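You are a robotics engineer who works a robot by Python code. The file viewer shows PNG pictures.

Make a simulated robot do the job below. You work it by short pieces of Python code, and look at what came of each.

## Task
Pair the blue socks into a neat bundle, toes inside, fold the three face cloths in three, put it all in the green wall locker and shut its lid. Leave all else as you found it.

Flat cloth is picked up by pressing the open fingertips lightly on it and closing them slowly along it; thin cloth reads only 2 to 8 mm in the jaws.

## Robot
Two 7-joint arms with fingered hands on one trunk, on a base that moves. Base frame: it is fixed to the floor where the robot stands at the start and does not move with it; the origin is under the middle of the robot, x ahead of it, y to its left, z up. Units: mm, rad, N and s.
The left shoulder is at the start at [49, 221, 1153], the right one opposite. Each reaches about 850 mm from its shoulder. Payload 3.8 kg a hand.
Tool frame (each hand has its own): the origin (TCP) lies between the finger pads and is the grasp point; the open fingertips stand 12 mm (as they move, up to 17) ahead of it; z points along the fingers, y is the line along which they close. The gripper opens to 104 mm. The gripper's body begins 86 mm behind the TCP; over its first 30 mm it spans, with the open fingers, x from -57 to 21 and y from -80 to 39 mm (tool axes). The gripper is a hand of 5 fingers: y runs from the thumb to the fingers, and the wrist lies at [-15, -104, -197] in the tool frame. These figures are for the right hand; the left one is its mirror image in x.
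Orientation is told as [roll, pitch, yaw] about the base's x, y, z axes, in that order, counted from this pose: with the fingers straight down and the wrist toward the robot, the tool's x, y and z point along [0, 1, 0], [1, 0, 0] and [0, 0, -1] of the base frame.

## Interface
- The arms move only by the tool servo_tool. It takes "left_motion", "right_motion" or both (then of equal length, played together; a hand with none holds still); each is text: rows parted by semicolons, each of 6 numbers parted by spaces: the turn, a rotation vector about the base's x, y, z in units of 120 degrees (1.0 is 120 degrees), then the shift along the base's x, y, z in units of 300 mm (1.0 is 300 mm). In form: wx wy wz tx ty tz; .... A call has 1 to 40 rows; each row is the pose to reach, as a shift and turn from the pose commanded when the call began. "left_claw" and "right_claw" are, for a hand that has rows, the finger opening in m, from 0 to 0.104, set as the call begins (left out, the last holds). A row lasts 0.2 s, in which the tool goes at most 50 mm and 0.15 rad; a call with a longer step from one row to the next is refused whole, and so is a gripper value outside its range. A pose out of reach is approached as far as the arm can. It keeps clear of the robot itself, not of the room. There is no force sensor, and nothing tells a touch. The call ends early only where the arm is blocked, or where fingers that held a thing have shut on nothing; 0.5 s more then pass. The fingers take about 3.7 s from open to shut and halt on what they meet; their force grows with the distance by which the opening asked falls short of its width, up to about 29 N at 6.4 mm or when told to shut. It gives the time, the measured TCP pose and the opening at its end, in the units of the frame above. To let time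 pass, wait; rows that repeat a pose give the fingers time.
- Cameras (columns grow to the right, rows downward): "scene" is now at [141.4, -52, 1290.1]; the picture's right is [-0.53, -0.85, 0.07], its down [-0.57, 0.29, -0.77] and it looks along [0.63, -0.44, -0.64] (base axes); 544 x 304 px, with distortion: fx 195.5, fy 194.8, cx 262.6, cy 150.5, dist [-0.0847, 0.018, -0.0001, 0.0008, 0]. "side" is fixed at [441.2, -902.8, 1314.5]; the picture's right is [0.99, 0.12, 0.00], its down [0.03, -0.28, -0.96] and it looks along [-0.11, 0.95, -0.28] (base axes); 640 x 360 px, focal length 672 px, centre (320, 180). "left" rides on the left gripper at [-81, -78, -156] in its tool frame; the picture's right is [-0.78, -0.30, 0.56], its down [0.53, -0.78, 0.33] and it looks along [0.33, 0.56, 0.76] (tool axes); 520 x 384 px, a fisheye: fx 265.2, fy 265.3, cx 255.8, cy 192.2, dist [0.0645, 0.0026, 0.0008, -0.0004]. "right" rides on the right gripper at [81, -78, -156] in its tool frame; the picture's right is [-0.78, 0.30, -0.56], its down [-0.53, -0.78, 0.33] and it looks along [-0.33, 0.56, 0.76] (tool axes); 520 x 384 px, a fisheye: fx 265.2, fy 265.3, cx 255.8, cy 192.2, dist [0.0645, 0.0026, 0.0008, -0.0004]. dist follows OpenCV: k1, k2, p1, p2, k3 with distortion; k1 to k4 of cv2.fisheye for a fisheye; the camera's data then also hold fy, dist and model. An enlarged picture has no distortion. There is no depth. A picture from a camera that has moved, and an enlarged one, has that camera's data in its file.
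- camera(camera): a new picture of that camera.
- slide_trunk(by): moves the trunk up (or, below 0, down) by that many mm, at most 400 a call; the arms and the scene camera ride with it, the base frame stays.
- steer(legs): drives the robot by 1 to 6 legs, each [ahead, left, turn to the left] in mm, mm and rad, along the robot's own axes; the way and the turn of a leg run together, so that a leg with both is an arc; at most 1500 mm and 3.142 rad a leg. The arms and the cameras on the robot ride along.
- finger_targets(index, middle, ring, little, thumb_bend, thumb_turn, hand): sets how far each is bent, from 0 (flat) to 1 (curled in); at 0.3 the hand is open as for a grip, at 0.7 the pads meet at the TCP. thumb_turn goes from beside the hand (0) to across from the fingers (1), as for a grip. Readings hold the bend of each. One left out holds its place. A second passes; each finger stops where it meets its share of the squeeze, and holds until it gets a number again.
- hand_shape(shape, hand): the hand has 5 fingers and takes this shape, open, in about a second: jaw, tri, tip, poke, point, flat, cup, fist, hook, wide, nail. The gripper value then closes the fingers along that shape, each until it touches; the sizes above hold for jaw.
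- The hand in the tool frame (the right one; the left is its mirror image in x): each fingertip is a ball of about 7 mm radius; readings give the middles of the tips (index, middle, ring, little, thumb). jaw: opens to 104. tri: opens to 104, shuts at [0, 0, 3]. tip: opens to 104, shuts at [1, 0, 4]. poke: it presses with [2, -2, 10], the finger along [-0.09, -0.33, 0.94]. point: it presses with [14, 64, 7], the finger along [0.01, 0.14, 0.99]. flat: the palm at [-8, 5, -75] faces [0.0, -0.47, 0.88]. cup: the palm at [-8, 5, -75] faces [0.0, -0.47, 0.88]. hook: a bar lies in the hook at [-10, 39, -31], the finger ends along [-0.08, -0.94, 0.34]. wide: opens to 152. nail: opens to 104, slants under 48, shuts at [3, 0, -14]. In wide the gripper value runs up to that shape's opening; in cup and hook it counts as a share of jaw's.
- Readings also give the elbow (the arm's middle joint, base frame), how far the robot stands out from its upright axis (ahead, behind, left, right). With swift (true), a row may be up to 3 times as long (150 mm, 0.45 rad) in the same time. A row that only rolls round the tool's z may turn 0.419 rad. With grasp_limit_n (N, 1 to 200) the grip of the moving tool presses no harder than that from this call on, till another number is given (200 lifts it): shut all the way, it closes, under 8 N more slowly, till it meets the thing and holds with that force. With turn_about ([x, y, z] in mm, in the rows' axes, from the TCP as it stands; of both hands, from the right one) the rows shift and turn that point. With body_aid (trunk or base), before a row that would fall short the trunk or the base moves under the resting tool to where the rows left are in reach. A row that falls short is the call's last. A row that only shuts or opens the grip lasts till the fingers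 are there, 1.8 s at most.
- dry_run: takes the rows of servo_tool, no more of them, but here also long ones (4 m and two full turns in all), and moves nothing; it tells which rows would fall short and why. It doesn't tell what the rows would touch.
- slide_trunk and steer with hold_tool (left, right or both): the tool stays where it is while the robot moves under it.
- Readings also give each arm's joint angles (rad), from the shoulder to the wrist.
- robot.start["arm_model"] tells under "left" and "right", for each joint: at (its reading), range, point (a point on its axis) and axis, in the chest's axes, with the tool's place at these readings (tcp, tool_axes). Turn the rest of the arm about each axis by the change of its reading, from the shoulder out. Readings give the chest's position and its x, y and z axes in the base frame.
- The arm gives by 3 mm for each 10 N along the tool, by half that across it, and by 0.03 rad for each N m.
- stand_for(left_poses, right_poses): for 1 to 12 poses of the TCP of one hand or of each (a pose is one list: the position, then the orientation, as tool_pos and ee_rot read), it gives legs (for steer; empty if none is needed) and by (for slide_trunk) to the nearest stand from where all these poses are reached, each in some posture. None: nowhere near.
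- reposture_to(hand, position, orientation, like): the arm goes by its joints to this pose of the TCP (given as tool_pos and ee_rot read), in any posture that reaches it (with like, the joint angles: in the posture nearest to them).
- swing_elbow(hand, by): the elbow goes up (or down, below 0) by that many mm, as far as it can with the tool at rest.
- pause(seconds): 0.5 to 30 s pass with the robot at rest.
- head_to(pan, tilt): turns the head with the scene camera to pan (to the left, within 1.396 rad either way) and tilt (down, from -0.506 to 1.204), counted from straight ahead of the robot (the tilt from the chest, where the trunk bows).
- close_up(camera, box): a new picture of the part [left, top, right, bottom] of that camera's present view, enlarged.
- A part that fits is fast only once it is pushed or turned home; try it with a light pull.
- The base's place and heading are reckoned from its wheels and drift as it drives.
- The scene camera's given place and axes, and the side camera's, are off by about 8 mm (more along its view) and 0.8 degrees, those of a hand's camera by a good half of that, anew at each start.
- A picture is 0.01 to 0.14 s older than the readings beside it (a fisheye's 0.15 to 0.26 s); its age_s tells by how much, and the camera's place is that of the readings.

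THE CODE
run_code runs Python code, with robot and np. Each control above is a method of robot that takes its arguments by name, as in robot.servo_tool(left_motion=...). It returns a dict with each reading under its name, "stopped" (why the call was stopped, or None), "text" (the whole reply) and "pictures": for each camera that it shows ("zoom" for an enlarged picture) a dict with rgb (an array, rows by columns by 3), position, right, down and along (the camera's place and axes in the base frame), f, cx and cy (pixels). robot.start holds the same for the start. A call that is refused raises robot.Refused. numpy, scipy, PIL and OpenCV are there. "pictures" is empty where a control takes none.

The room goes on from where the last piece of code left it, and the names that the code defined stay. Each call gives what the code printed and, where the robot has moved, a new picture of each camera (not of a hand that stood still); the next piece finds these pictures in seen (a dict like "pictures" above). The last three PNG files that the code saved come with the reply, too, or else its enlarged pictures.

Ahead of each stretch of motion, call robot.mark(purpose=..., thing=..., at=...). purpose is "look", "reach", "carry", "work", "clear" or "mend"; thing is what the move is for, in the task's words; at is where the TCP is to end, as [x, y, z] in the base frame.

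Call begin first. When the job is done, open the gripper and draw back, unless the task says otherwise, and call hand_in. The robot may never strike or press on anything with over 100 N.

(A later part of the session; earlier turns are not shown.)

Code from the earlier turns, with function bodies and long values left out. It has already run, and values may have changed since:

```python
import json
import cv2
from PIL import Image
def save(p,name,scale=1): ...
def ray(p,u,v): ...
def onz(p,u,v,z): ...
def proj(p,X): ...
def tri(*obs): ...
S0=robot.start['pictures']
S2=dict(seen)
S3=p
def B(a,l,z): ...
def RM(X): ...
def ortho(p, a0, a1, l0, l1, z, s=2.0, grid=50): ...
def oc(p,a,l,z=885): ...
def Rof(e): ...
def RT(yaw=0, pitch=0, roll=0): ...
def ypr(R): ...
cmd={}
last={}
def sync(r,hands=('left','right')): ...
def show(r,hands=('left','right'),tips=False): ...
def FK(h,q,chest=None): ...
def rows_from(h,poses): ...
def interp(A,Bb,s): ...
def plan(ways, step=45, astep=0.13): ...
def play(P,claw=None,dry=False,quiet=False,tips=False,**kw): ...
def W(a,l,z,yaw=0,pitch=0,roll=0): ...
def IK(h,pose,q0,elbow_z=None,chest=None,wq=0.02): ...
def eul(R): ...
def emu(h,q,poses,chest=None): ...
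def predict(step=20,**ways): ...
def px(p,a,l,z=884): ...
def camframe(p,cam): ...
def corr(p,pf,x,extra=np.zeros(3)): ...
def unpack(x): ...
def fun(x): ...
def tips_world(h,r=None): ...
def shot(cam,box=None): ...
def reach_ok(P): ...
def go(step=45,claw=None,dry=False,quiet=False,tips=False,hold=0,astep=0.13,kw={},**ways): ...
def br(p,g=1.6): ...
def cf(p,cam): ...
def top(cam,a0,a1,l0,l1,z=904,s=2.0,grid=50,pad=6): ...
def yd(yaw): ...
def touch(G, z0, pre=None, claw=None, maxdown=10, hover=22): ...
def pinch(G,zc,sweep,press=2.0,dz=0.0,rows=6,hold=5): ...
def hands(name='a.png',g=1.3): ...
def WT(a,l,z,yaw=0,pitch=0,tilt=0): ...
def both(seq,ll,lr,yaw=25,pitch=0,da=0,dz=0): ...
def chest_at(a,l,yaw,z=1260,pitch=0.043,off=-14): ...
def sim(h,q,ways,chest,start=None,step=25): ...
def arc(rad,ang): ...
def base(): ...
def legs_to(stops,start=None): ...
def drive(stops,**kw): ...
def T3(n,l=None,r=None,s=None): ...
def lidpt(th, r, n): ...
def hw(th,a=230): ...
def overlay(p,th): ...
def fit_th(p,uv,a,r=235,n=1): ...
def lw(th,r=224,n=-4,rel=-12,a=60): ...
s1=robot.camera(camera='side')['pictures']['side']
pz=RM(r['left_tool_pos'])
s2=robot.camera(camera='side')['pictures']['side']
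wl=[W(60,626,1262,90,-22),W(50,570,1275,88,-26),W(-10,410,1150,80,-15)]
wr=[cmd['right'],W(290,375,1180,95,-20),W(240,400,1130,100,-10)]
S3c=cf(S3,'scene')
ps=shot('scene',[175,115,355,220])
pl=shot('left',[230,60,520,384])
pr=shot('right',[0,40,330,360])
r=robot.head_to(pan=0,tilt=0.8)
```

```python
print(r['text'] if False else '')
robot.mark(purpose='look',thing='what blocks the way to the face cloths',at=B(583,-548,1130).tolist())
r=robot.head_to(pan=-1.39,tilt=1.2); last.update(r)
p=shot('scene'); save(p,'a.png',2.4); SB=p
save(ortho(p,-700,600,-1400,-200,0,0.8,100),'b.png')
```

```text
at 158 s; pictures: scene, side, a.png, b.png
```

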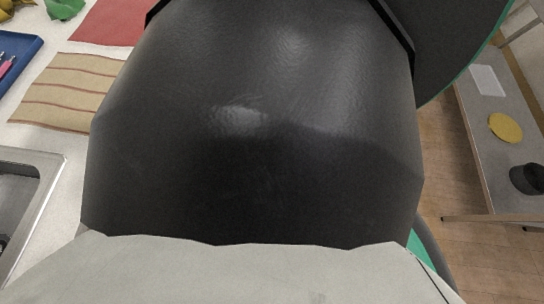

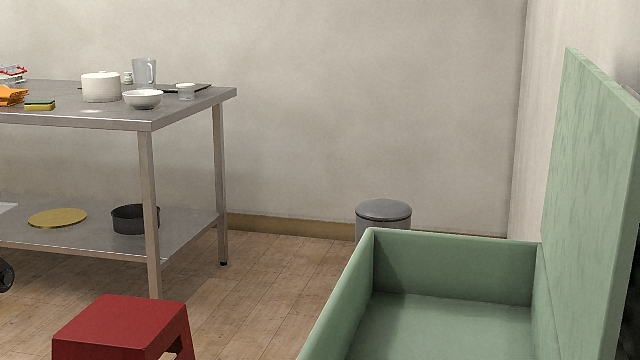

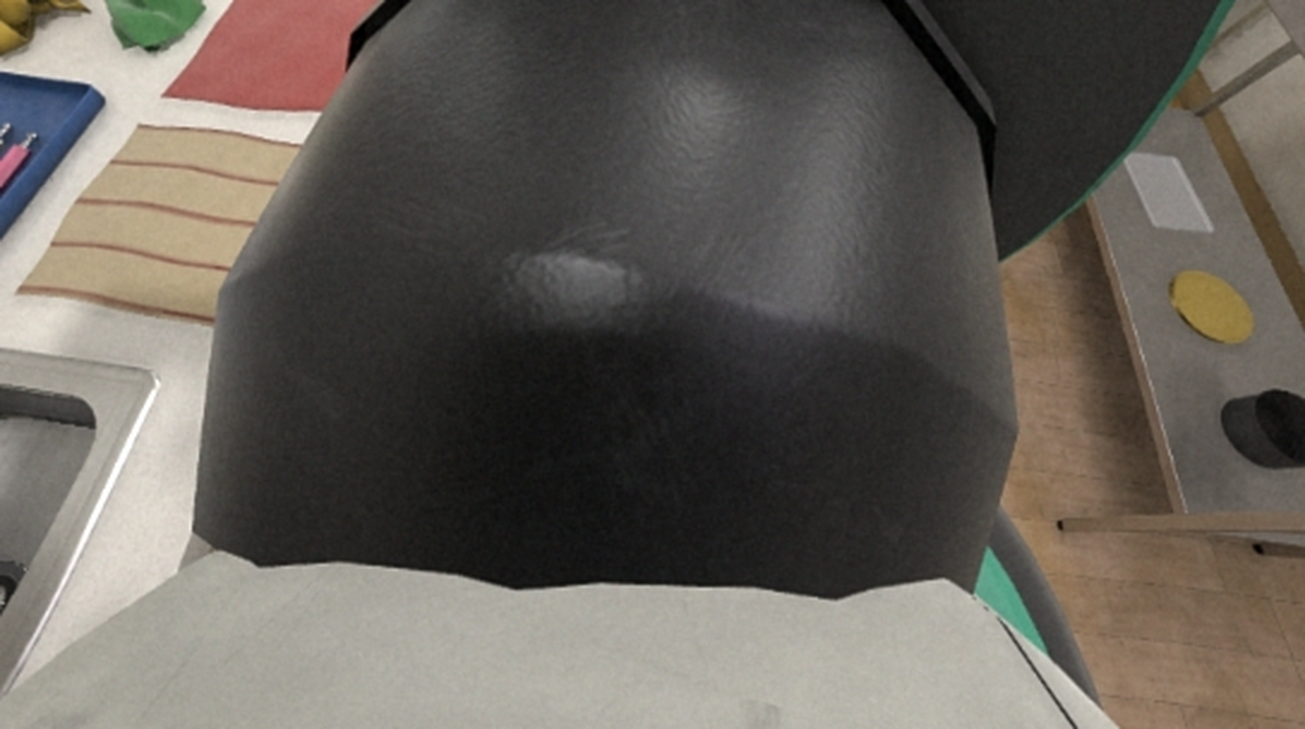

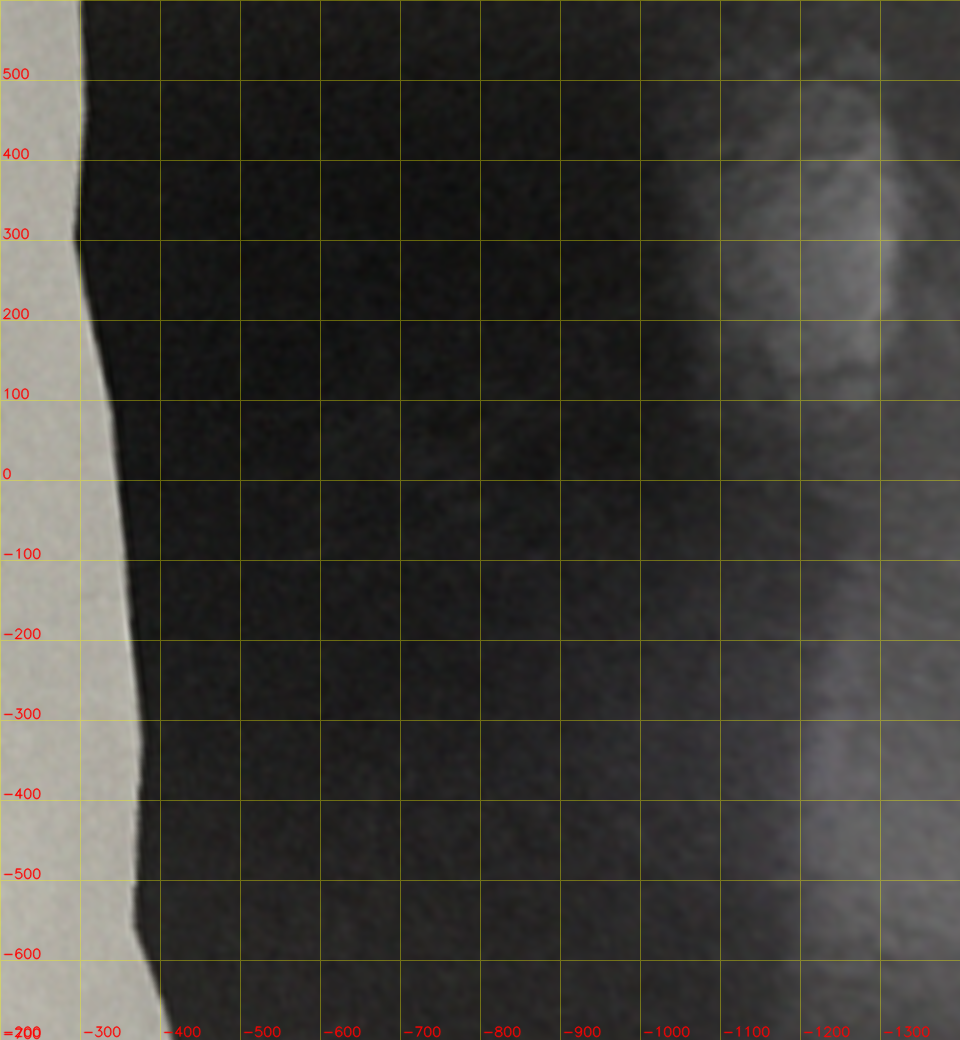

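```python
import os
print(os.getcwd(),os.listdir('.')[:40])
def camfrom(h,pose):
    p,R=pose; sx=-1 if h=='left' else 1
    f=dict(S0[h]); r0=robot.start; R_0=Rof(r0[h+'_ee_rot']); p_0=np.array(r0[h+'_tool_pos'])
    D=R@R_0.T
    f['position']=p+D@(np.array(S0[h]['position'])-p_0)
    for k in('right','down','along'): f[k]=D@np.array(S0[h][k])
    return f
c1=camfrom('left',W(543.2,358.2,924.3,-66,-4,0.3)); c0=camfrom('left',W(529.5,383.9,944,-66.2,-4.2,0.1))
for z in(0,100,200):
    print(z,[RM(onz(c1,u,v,z)).round().tolist() for u,v in((497,17),(498,40),(519,58))],[RM(onz(c0,u,v,z)).round().tolist() for u,v in((493,20),(494,42),(519,70))])
save(ortho(S3c,-600,600,-1800,-400,0,0.7,100),'a.png'); save(ortho(cf(S2['right'],'right'),-600,600,-1800,-400,0,0.7,100),'b.png')
```

```text
/workdir/runs/start0 ['now.json', '.link', '.new', 'a.png', '.mark', 'c.png', '.shown', 'printed.txt', 'pics', 'b.png']
0 [[-290.0, -958.0, 0.0], [-200.0, -773.0, 0.0], [-240.0, -615.0, 0.0]] [[-293.0, -950.0, 0.0], [-208.0, -770.0, 0.0], [-235.0, -539.0, 0.0]]
100 [[-222.0, -831.0, 100.0], [-141.0, -663.0, 100.0], [-177.0, -520.0, 100.0]] [[-228.0, -824.0, 100.0], [-150.0, -660.0, 100.0], [-175.0, -450.0, 100.0]]
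200 [[-155.0, -704.0, 200.0], [-82.0, -553.0, 200.0], [-114.0, -425.0, 200.0]] [[-163.0, -698.0, 200.0], [-93.0, -550.0, 200.0], [-115.0, -361.0, 200.0]]
at 158 s; pictures: a.png, b.png
```

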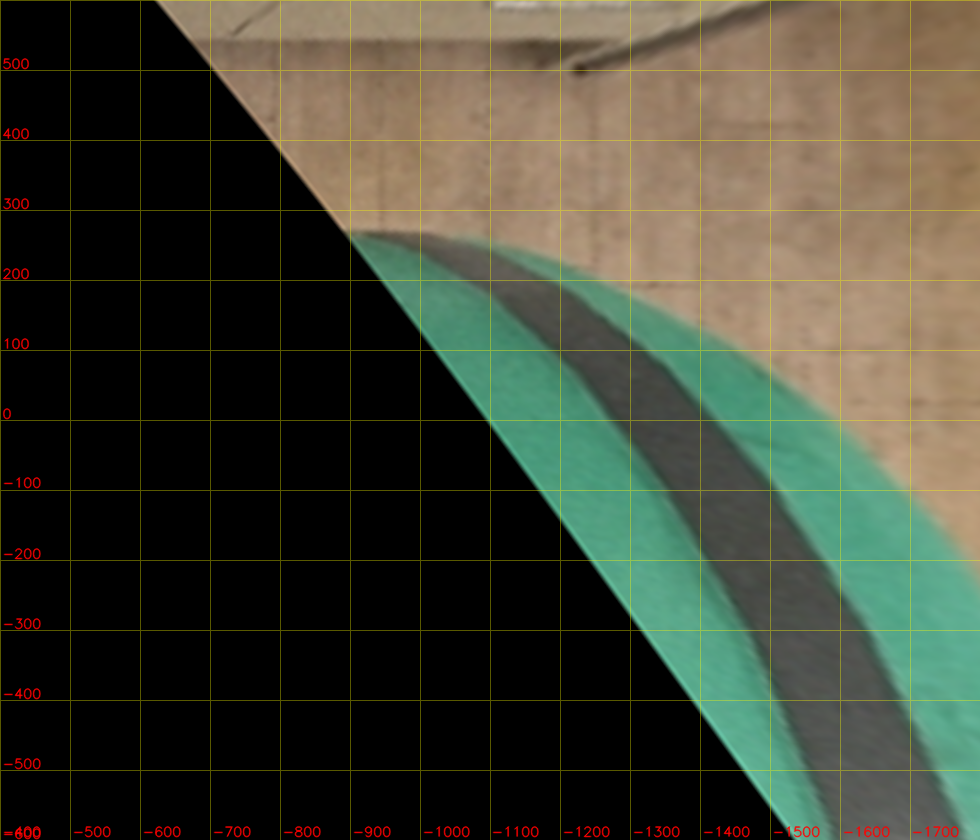

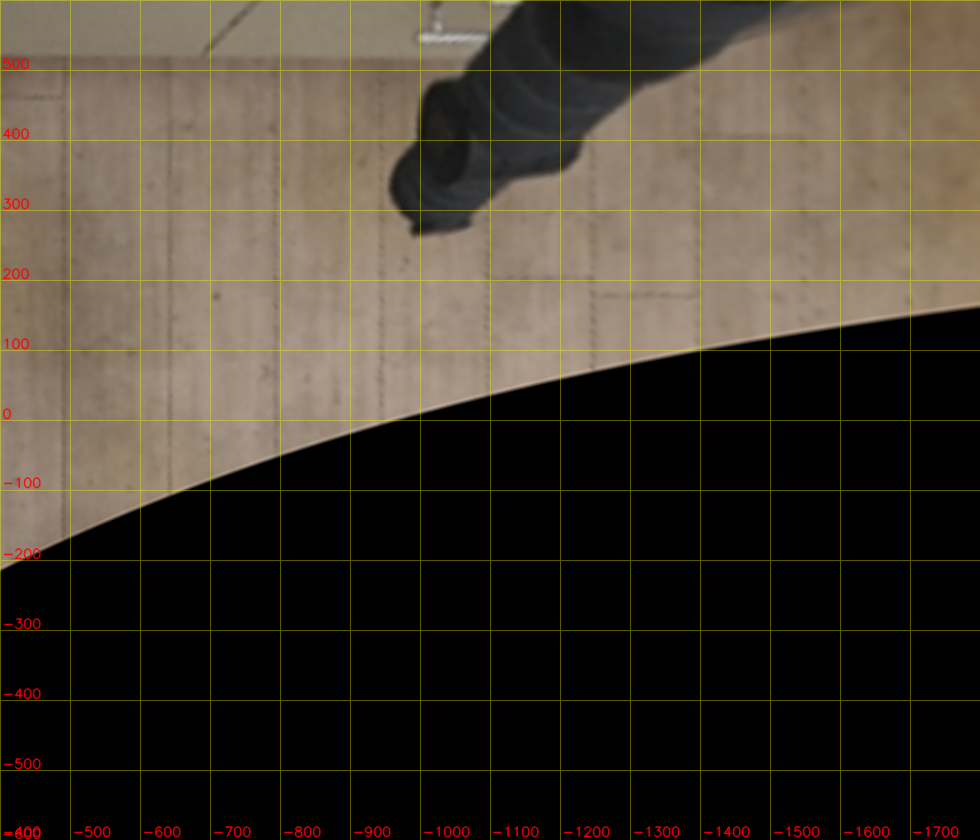

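```python
fs=sorted(os.listdir('pics')); print(len(fs),fs[:8],fs[-8:])
```

```text
788 ['000_left.json', '000_left.png', '000_right.json', '000_right.png', '000_scene.json', '000_scene.png', '000_side.json', '000_side.png'] ['362_left.json', '362_left.png', '362_right.json', '362_right.png', '362_scene.json', '362_scene.png', '362_side.json', '362_side.png']
at 158 s; pictures: none, as the robot has not moved
```

```python
def load(n):
    j=json.load(open('pics/'+n+'.json')); j={k:(np.array(v) if isinstance(v,list) else v) for k,v in j.items()}
    j['rgb']=np.array(Image.open('pics/'+n+'.png').convert('RGB')); return j
print(open('pics/000_left.json').read()[:400])
cand=[]
for f in fs:
    if f.endswith('.json'):
        try:
            p=load(f[:-5]); X=B(-260,-760,50)
            if (X-p['position'])@p['along']<0 and p.get('model')!='fisheye': continue
            u,v=proj(p,X)[0]; hh,ww=p['rgb'].shape[:2]
            if 0<u<ww and 0<v<hh: cand.append((f[:-5],int(u),int(v),RM(p['position']).round().tolist()))
        except Exception as e: pass
print(len(cand)); 
seenpos=set()
for c in cand:
    k=(c[0].split('_')[1],tuple(c[3]))
    if k not in seenpos: seenpos.add(k); print(c)
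```

```text
{"position": [414.7, -169.8, 1312.3], "right": [-0.2933, -0.7791, -0.5541], "down": [-0.7821, 0.5289, -0.3297], "along": [0.5499, 0.3366, -0.7644], "f": 265.2, "cx": 255.8, "cy": 192.2, "fy": 265.3, "dist": [0.0645, 0.0026, 0.0008, -0.0004], "model": "fisheye", "age_s": 0.213}
7
('144_left', 504, 33, [419.0, 432.0, 1093.0])
('153_left', 510, 31, [432.0, 406.0, 1074.0])
('157_left', 510, 31, [431.0, 405.0, 1074.0])
('361_scene', 312, 183, [102.0, -452.0, 1357.0])
at 158 s; pictures: none, as the robot has not moved
```

```python
p1,p2=cf(load('144_left'),'left'),cf(load('153_left'),'left')
save(np.hstack([br(p1)[0:110,430:520],br(p2)[0:110,430:520]]),'a.png',7)
save(ortho(p1,-600,500,-1400,200,0,0.7,100),'b.png')
```

```text
at 158 s; pictures: a.png, b.png
```

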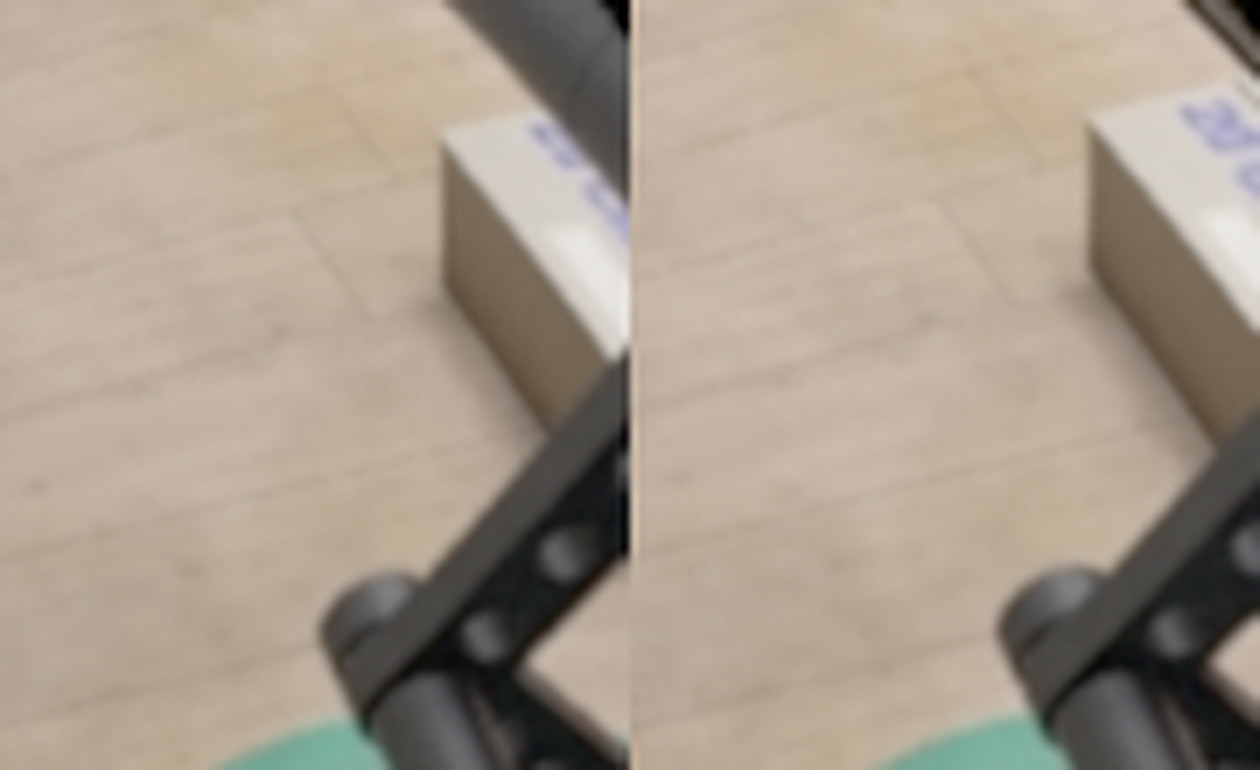

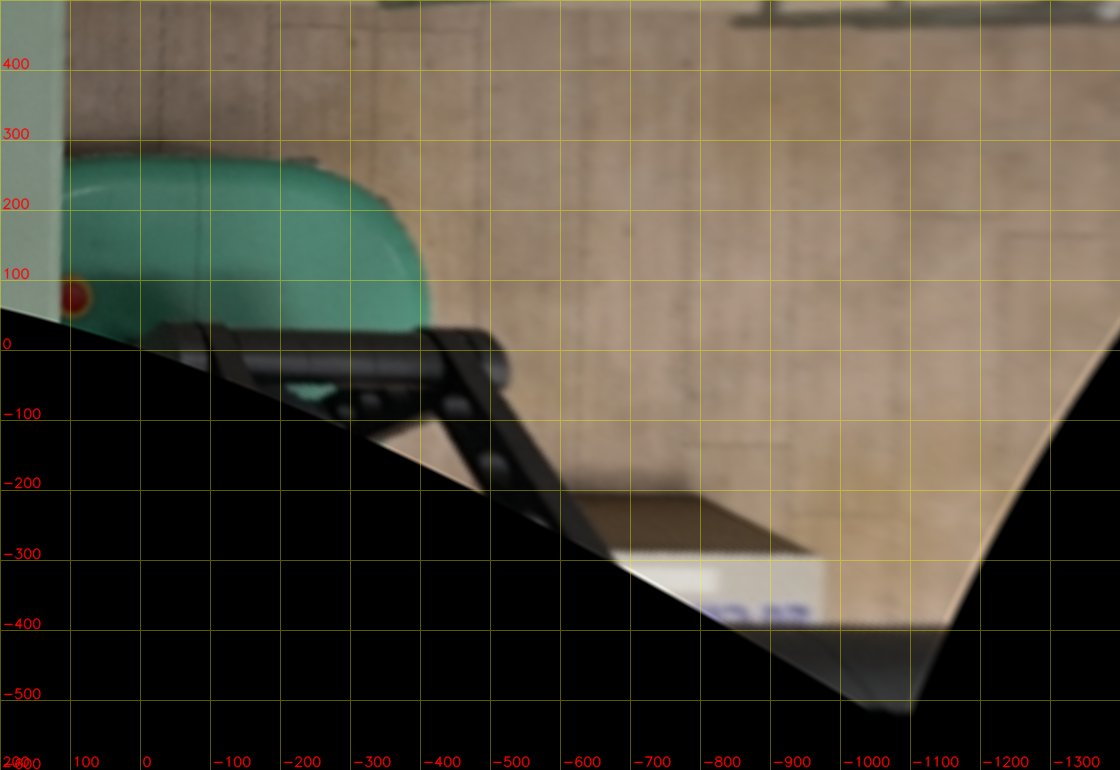

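```python
robot.mark(purpose='reach',thing='striped face cloth',at=B(520,-640,925).tolist())
r=robot.head_to(pan=0,tilt=0.85); last.update(r)
r=drive([(150,-400,0),(150,-740,0)])
save(top('scene',430,900,-1250,-550,902,1.7),'a.png')
```

```text
t 163.0 stopped None
  left [ 670.1 -611.5 1150.5] ypr [ -9.6 -15.   -0.1] err [0. 0. 0.] w 26.6 elbow [ 370. -301. 1210.] q [ 1.3   0.89 -1.05  2.1   0.79 -1.36  0.94]
  right [ 660.9 -861.8 1130.4] ypr [ 10.3 -10.    0.1] err [0. 0. 0.] w 31.1 elbow [  353. -1181.  1286.] q [ 1.76  0.99 -1.59  2.09  1.   -1.15  1.06]
base [ 1.492e+02 -7.333e+02 -1.000e-01] [570.0, 390.0, 510.0, 510.0]
at 163 s; pictures: scene, right, left, side, a.png
```

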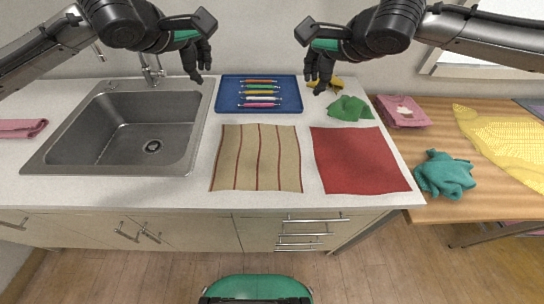

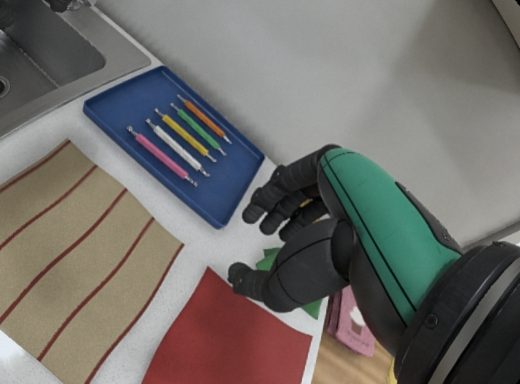

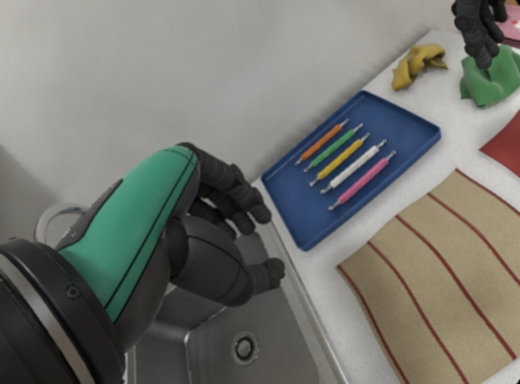

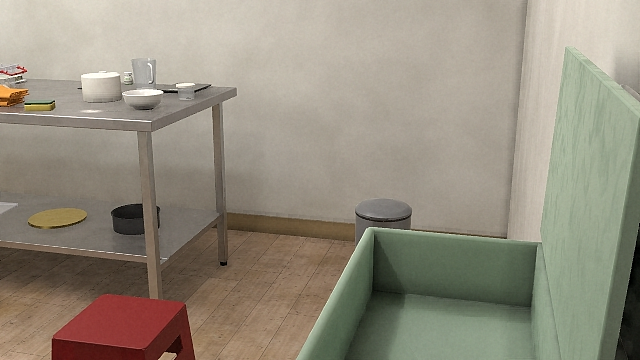

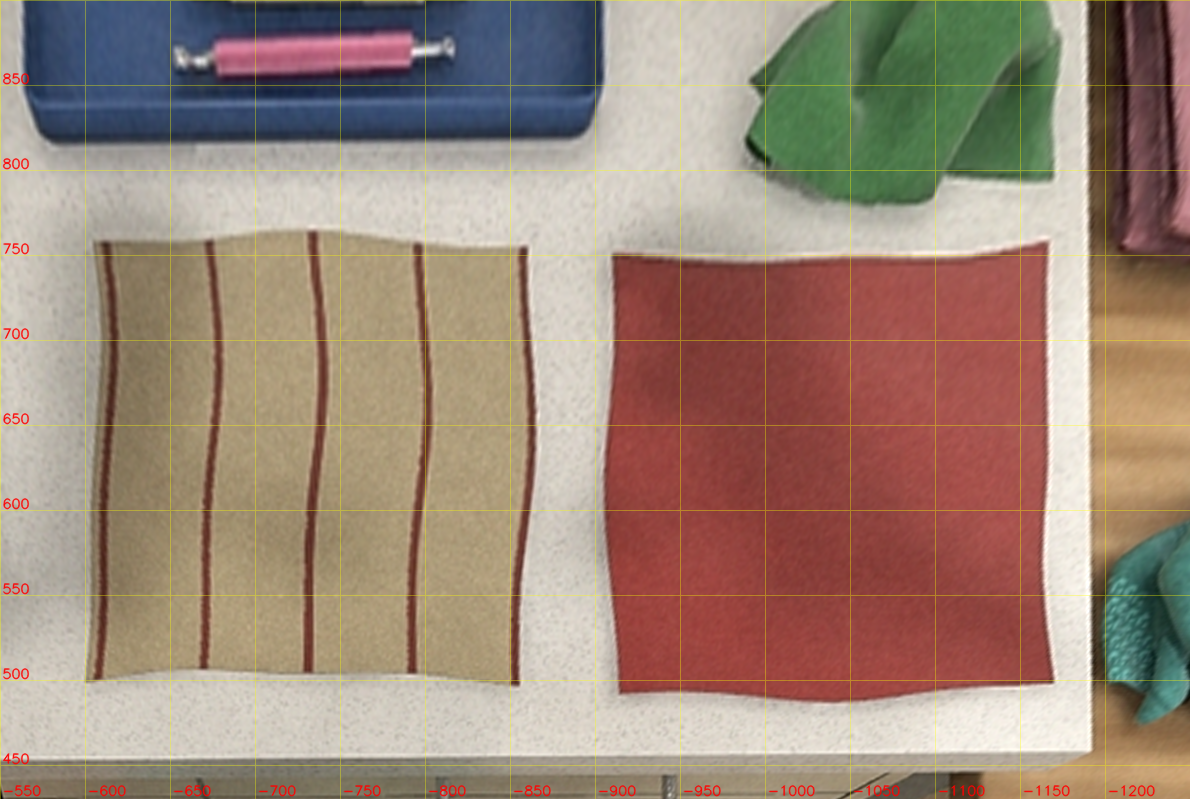

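```python
wl=[W(590,-625,1020,-25,-5),W(520,-628,922,-30,0)]
wr=[W(590,-835,1020,25,-5),W(518,-828,922,30,0)]
predict(left=wl,right=wr); go(left=wl,right=wr,dry=True)
w=both([(540,955,0),(590,975,15),(640,940,32)],-634,-822,yaw=30)
predict(left=wl+w['left'],right=wr+w['right'])
```

```text
left end q [ 0.89  1.08 -1.32  2.32  0.59 -1.03  0.84] elbow [ 300. -266. 1156.] min z 1156.0 l range -294.0 -266.0 max q2 1.08 q6 -1.33 q4 2.32
right end q [ 1.41  1.05 -1.86  2.31  0.59 -0.91  1.08] elbow [  334. -1191.  1217.] min z 1217.0 l range -1193.0 -1182.0 max q2 1.06 q6 -1.12 q4 2.31
7 rows: every row is in reach
left end q [ 1.18  0.59 -1.24  1.37  1.42 -1.36  0.27] elbow [ 411. -371. 1159.] min z 1156.0 l range -371.0 -266.0 max q2 1.08 q6 -1.36 q4 2.32
right end q [ 1.5   0.59 -1.72  1.36  1.75 -1.12  0.27] elbow [  427. -1091.  1227.] min z 1217.0 l range -1193.0 -1091.0 max q2 1.06 q6 -1.12 q4 2.31
at 163 s; pictures: scene, side
```

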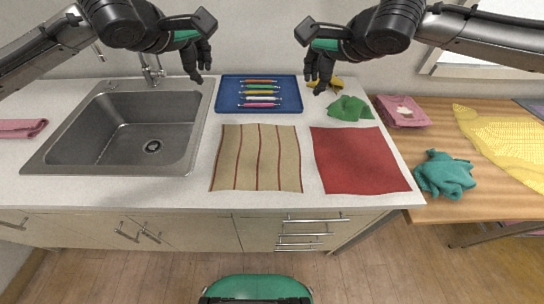

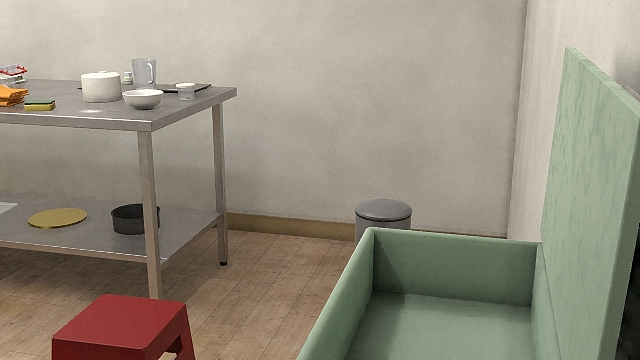

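```python
r=go(left=[W(590,-625,1020,-25,-5),W(521,-628,945,-30,0)],right=[W(590,-835,1020,25,-5),W(519,-828,945,30,0)],step=[42,28],claw=30)
def markup(im,a1,l1,s,pts,col=(255,0,255)):
    for X in pts:
        a,l,_=RM(X); cv2.circle(im,(int(round((l1-l)*s)),int(round((a1-a)*s))),int(7*s),col,1)
    return im
def topm(h,a0,a1,l0,l1,z=902,s=4,grid=25): return markup(top(h,a0,a1,l0,l1,z,s,grid),a1,l1,s,tips_world(h))
save(np.hstack([topm('left',470,600,-730,-580),topm('right',470,600,-880,-730)]),'a.png')
```

```text
t 165.8 stopped None
  left [ 520.8 -630.9  944.9] ypr [-30.2   0.1  -0.1] err [-0.2 -2.9 -0.1] w 29.6 elbow [ 302. -266. 1164.] q [ 0.93  1.09 -1.29  2.35  0.66 -1.07  0.82]
  right [ 519.6 -830.3  944.3] ypr [29.8  0.1  0.2] err [ 0.6 -2.3 -0.7] w 31.1 elbow [  331. -1197.  1222.] q [ 1.43  1.07 -1.8   2.34  0.67 -0.95  1.04]
at 166 s; pictures: scene, right, left, side, a.png
```

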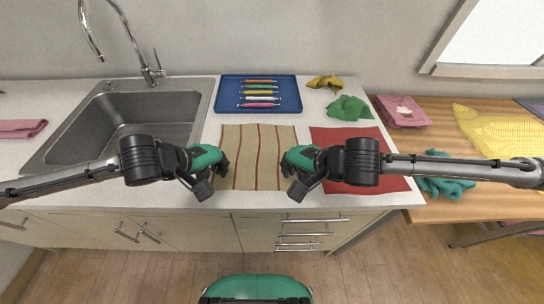

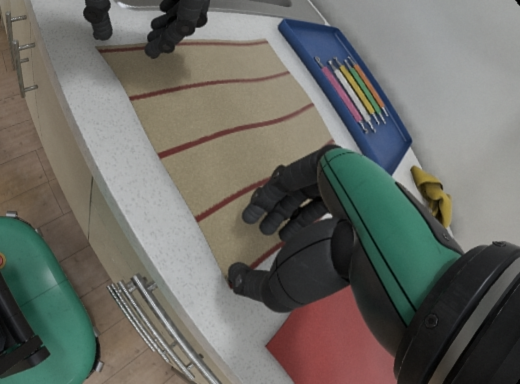

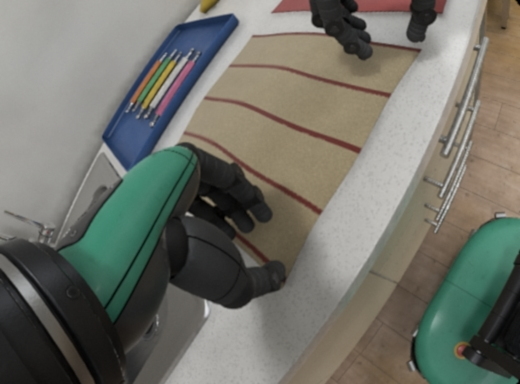

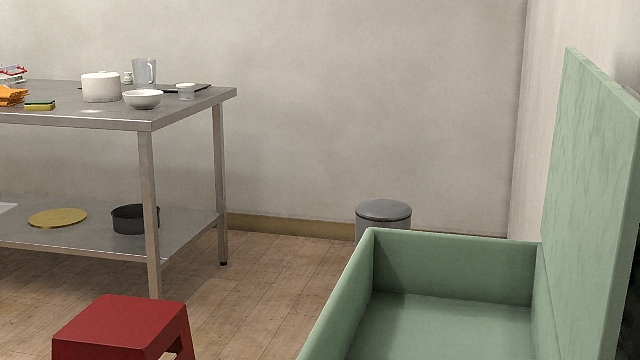

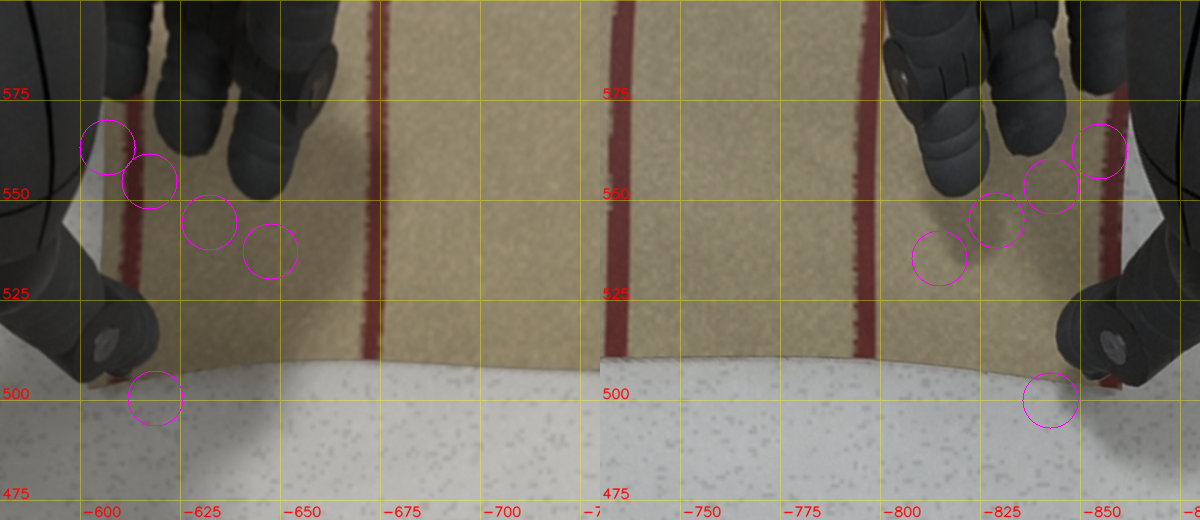

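```python
G={'left':(527,-626,-30,0),'right':(524.5,-827,30,0)}
zc=touch(G,{'left':921,'right':919.7},hover=14)
r=pinch(G,zc,10,press=2.3,rows=4)
hands('a.png',1.0)
```

```text
t 166.8 stopped None
  left [ 526.9 -628.8  920.5] ypr [-30.2   0.    0. ] err [-0.1 -2.8  1.5] w 30.0 elbow [ 300. -270. 1156.] q [ 0.89  1.07 -1.31  2.29  0.61 -1.01  0.81]
    tips [[-6.1, 22.5, 4.3], [10.7, 21.3, 4.0], [28.7, 22.5, 1.0], [42.2, 24.6, -12.6], [0.3, -23.6, 3.3]] [0.59, 0.58, 0.58, 0.58, 0.59, 1.0]
  right [ 525.1 -828.8  919.9] ypr [29.8 -0.2  0.2] err [ 0.6 -1.8  2.2] w 31.1 elbow [  337. -1191.  1215.] q [ 1.4   1.03 -1.85  2.28  0.59 -0.9   1.07]
    tips [[5.9, 20.3, 4.1], [-11.4, 22.7, 4.4], [-27.7, 23.1, -0.3], [-42.5, 24.8, -12.7], [-0.2, -24.2, 2.8]] [0.59, 0.59, 0.58, 0.58, 0.57, 1.0]
t 169.1 stopped None
  left [ 535.7 -633.6  920.1] ypr [-30.2   0.    0. ] err [ 0.  -2.6  1.9] w 0.0 elbow [ 307. -275. 1152.] q [ 0.9   1.04 -1.31  2.26  0.62 -1.02  0.8 ]
    tips [[-6.0, 2.7, 4.9], [12.9, 1.6, 2.4], [27.4, 4.5, -0.2], [42.0, 6.3, -11.5], [2.8, -0.3, 1.0]] [0.7, 0.72, 0.71, 0.71, 0.73, 1.0]
  right [ 533.3 -823.9  919.4] ypr [29.9  0.   0.3] err [ 0.1 -1.9  1.8] w 0.0 elbow [  345. -1185.  1214.] q [ 1.4   1.   -1.84  2.25  0.61 -0.9   1.06]
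    tips [[6.4, 2.0, 3.9], [-11.1, 0.9, 3.7], [-29.3, 2.6, 0.0], [-41.8, 6.6, -11.7], [-1.8, -1.1, 1.1]] [0.71, 0.72, 0.71, 0.71, 0.73, 1.0]
at 170 s; pictures: scene, right, left, side, a.png
```

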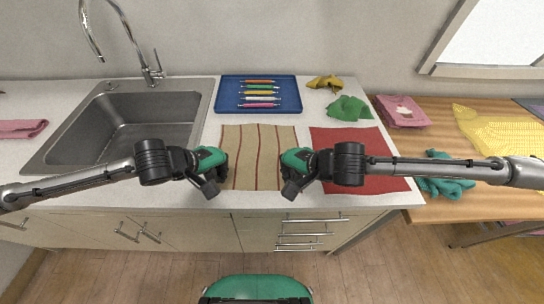

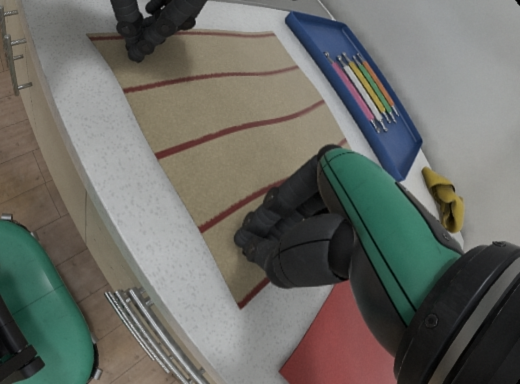

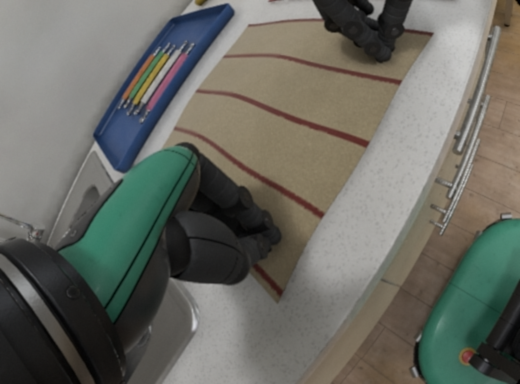

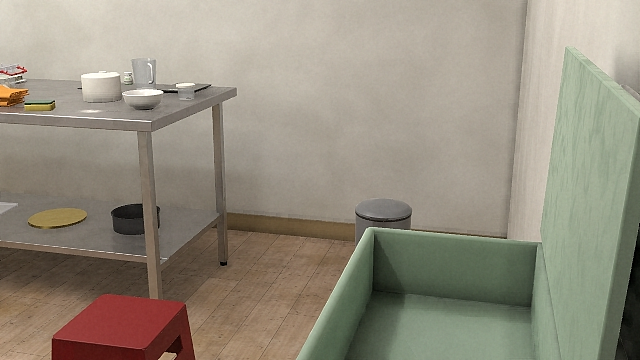

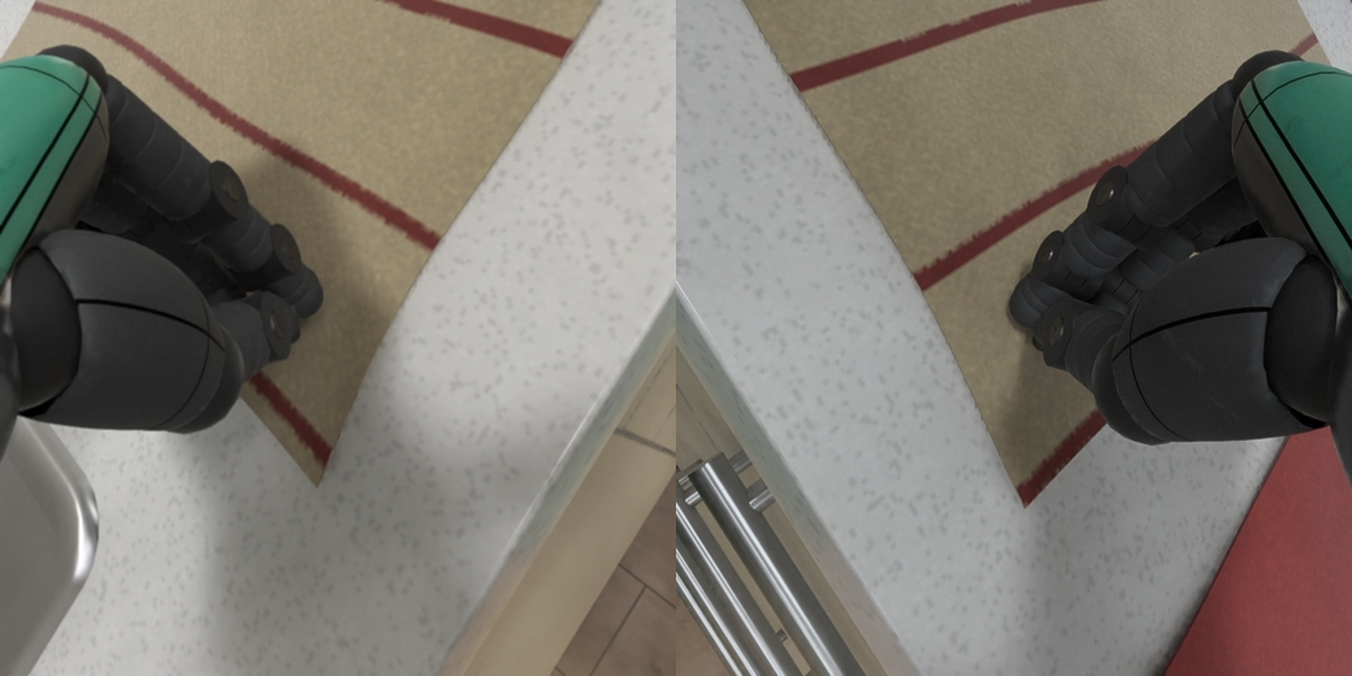

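```python
save(np.hstack([topm('left',470,600,-730,-580),topm('right',470,600,-880,-730)]),'a.png')
save(top('scene',430,900,-950,-550,902,1.7),'b.png')
save(np.hstack([br(shot('left',[290,0,450,110]),1.2),br(shot('right',[70,0,230,110]),1.2)]),'c.png',1.3)
```

```text
at 170 s; pictures: a.png, b.png, c.png
```

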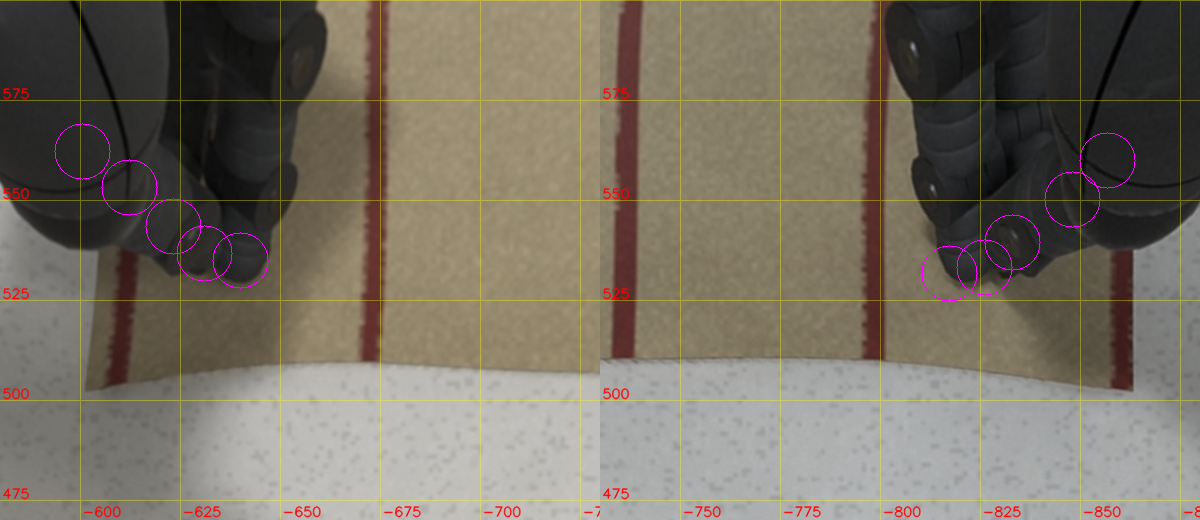

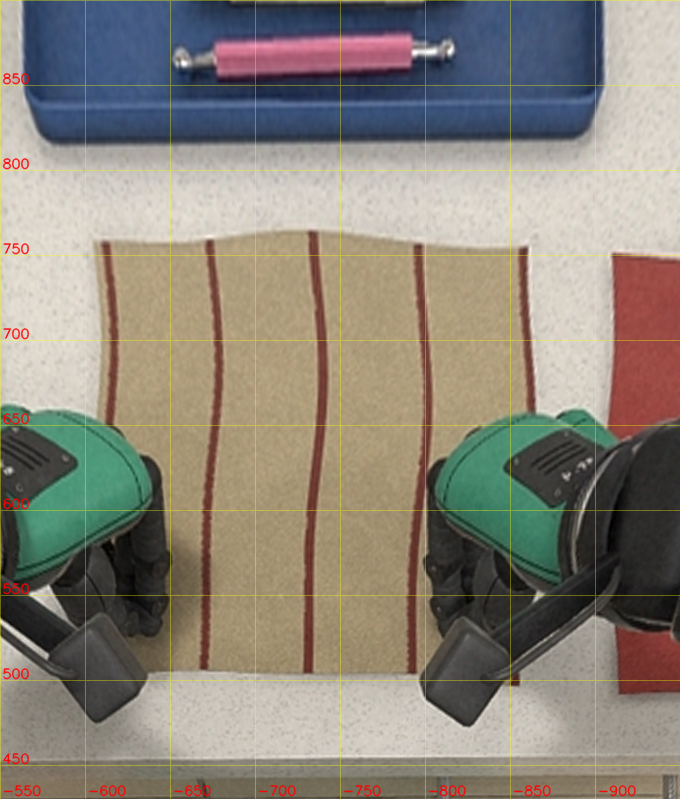

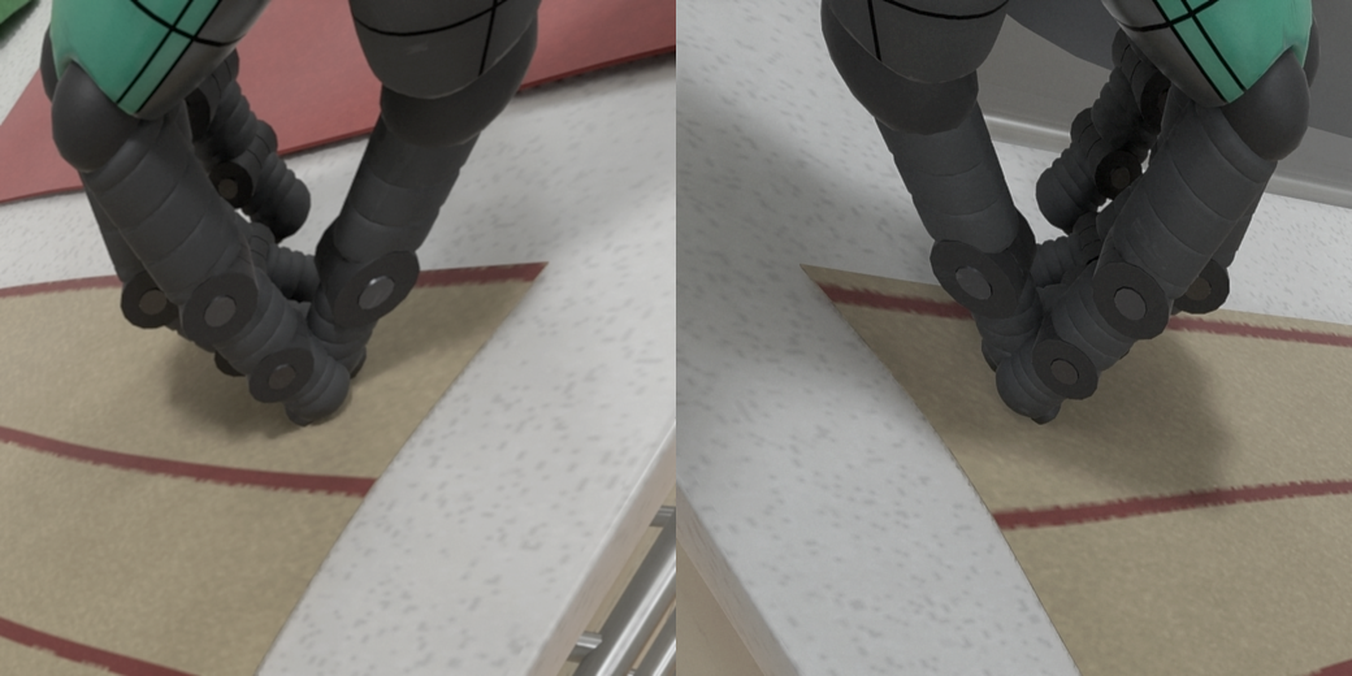

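```python
save(np.hstack([br(S0['side'],1.8)[150:300,100:310],br(S0['side'],1.8)[0:150,370:520]]),'a.png',4)
a=shot('left',[345,30,400,75]); b=shot('right',[115,30,170,75])
save(np.hstack([br(a,1.8),br(b,1.8)]),'b.png',1.3)
save(br(shot('left',[225,205,300,280]),1.8),'c.png',1.4)
```

```text
at 170 s; pictures: a.png, b.png, c.png
```

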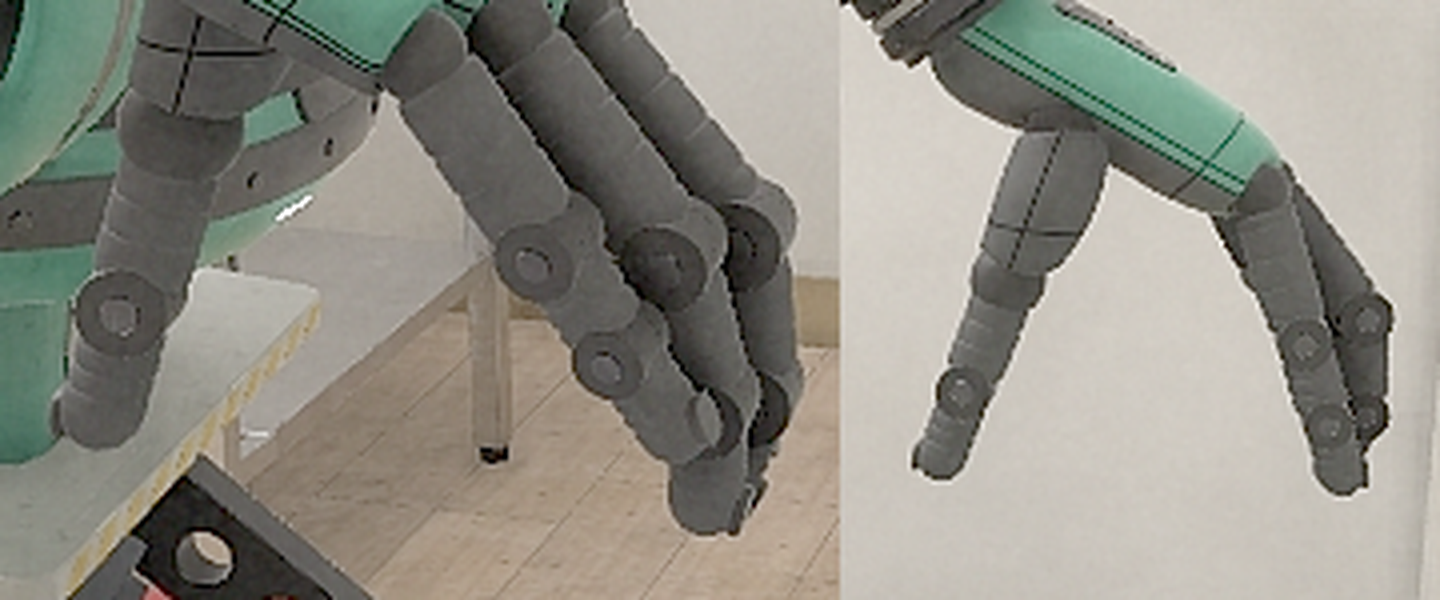

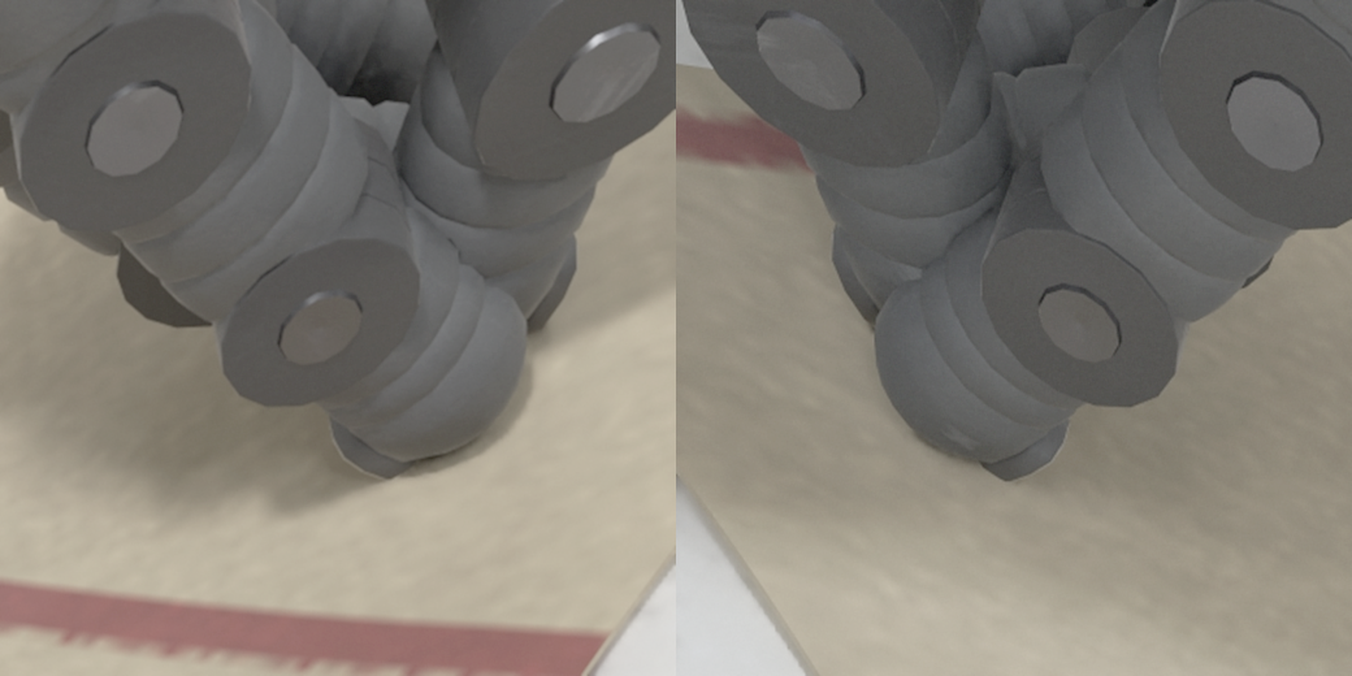

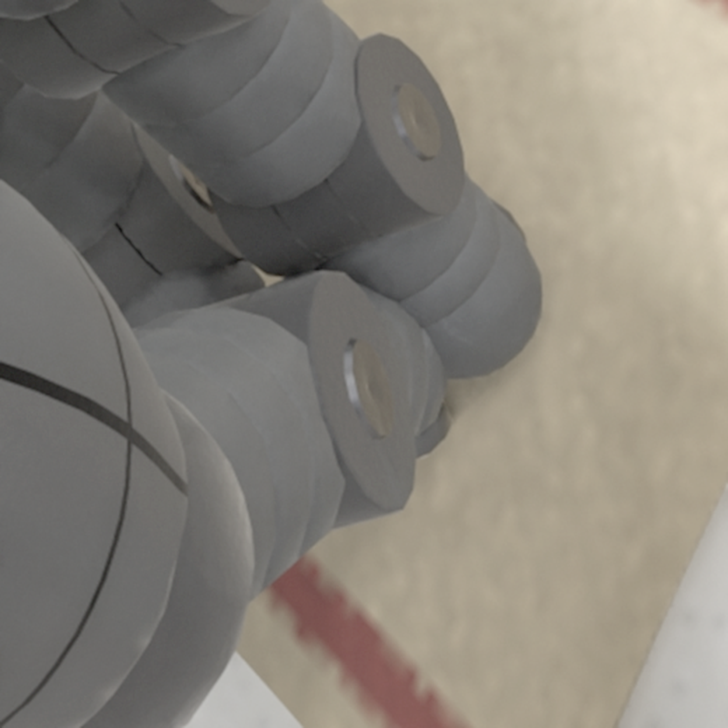

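```python
robot.mark(purpose='mend',thing='striped face cloth: pinch anew with the thumb pad',at=B(550,-640,921).tolist())
r=go(left=[W(545,-637,936,-30,0)],right=[W(543,-816,936,30,0)],step=10,quiet=True)
r=robot.finger_targets(hand='left',index=0.8,middle=0.8,ring=0.8,little=0.8,thumb_bend=0.34); last.update(r); print(r['left_fingertips'],r['left_bend'],r['left_width'])
save(br(shot('right',[80,0,200,90]),1.8),'a.png',1.6)
save(br(shot('left',[200,160,330,330]),1.8),'b.png',1.4)
```

```text
[[-5.7, 4.5, 2.9], [10.0, -8.9, -13.6], [24.7, -9.8, -15.0], [35.0, -6.1, -23.8], [7.4, -54.3, 3.3]] [0.71, 0.79, 0.78, 0.78, 0.32, 1.0] 44.0
at 172 s; pictures: scene, right, left, side, a.png, b.png
```

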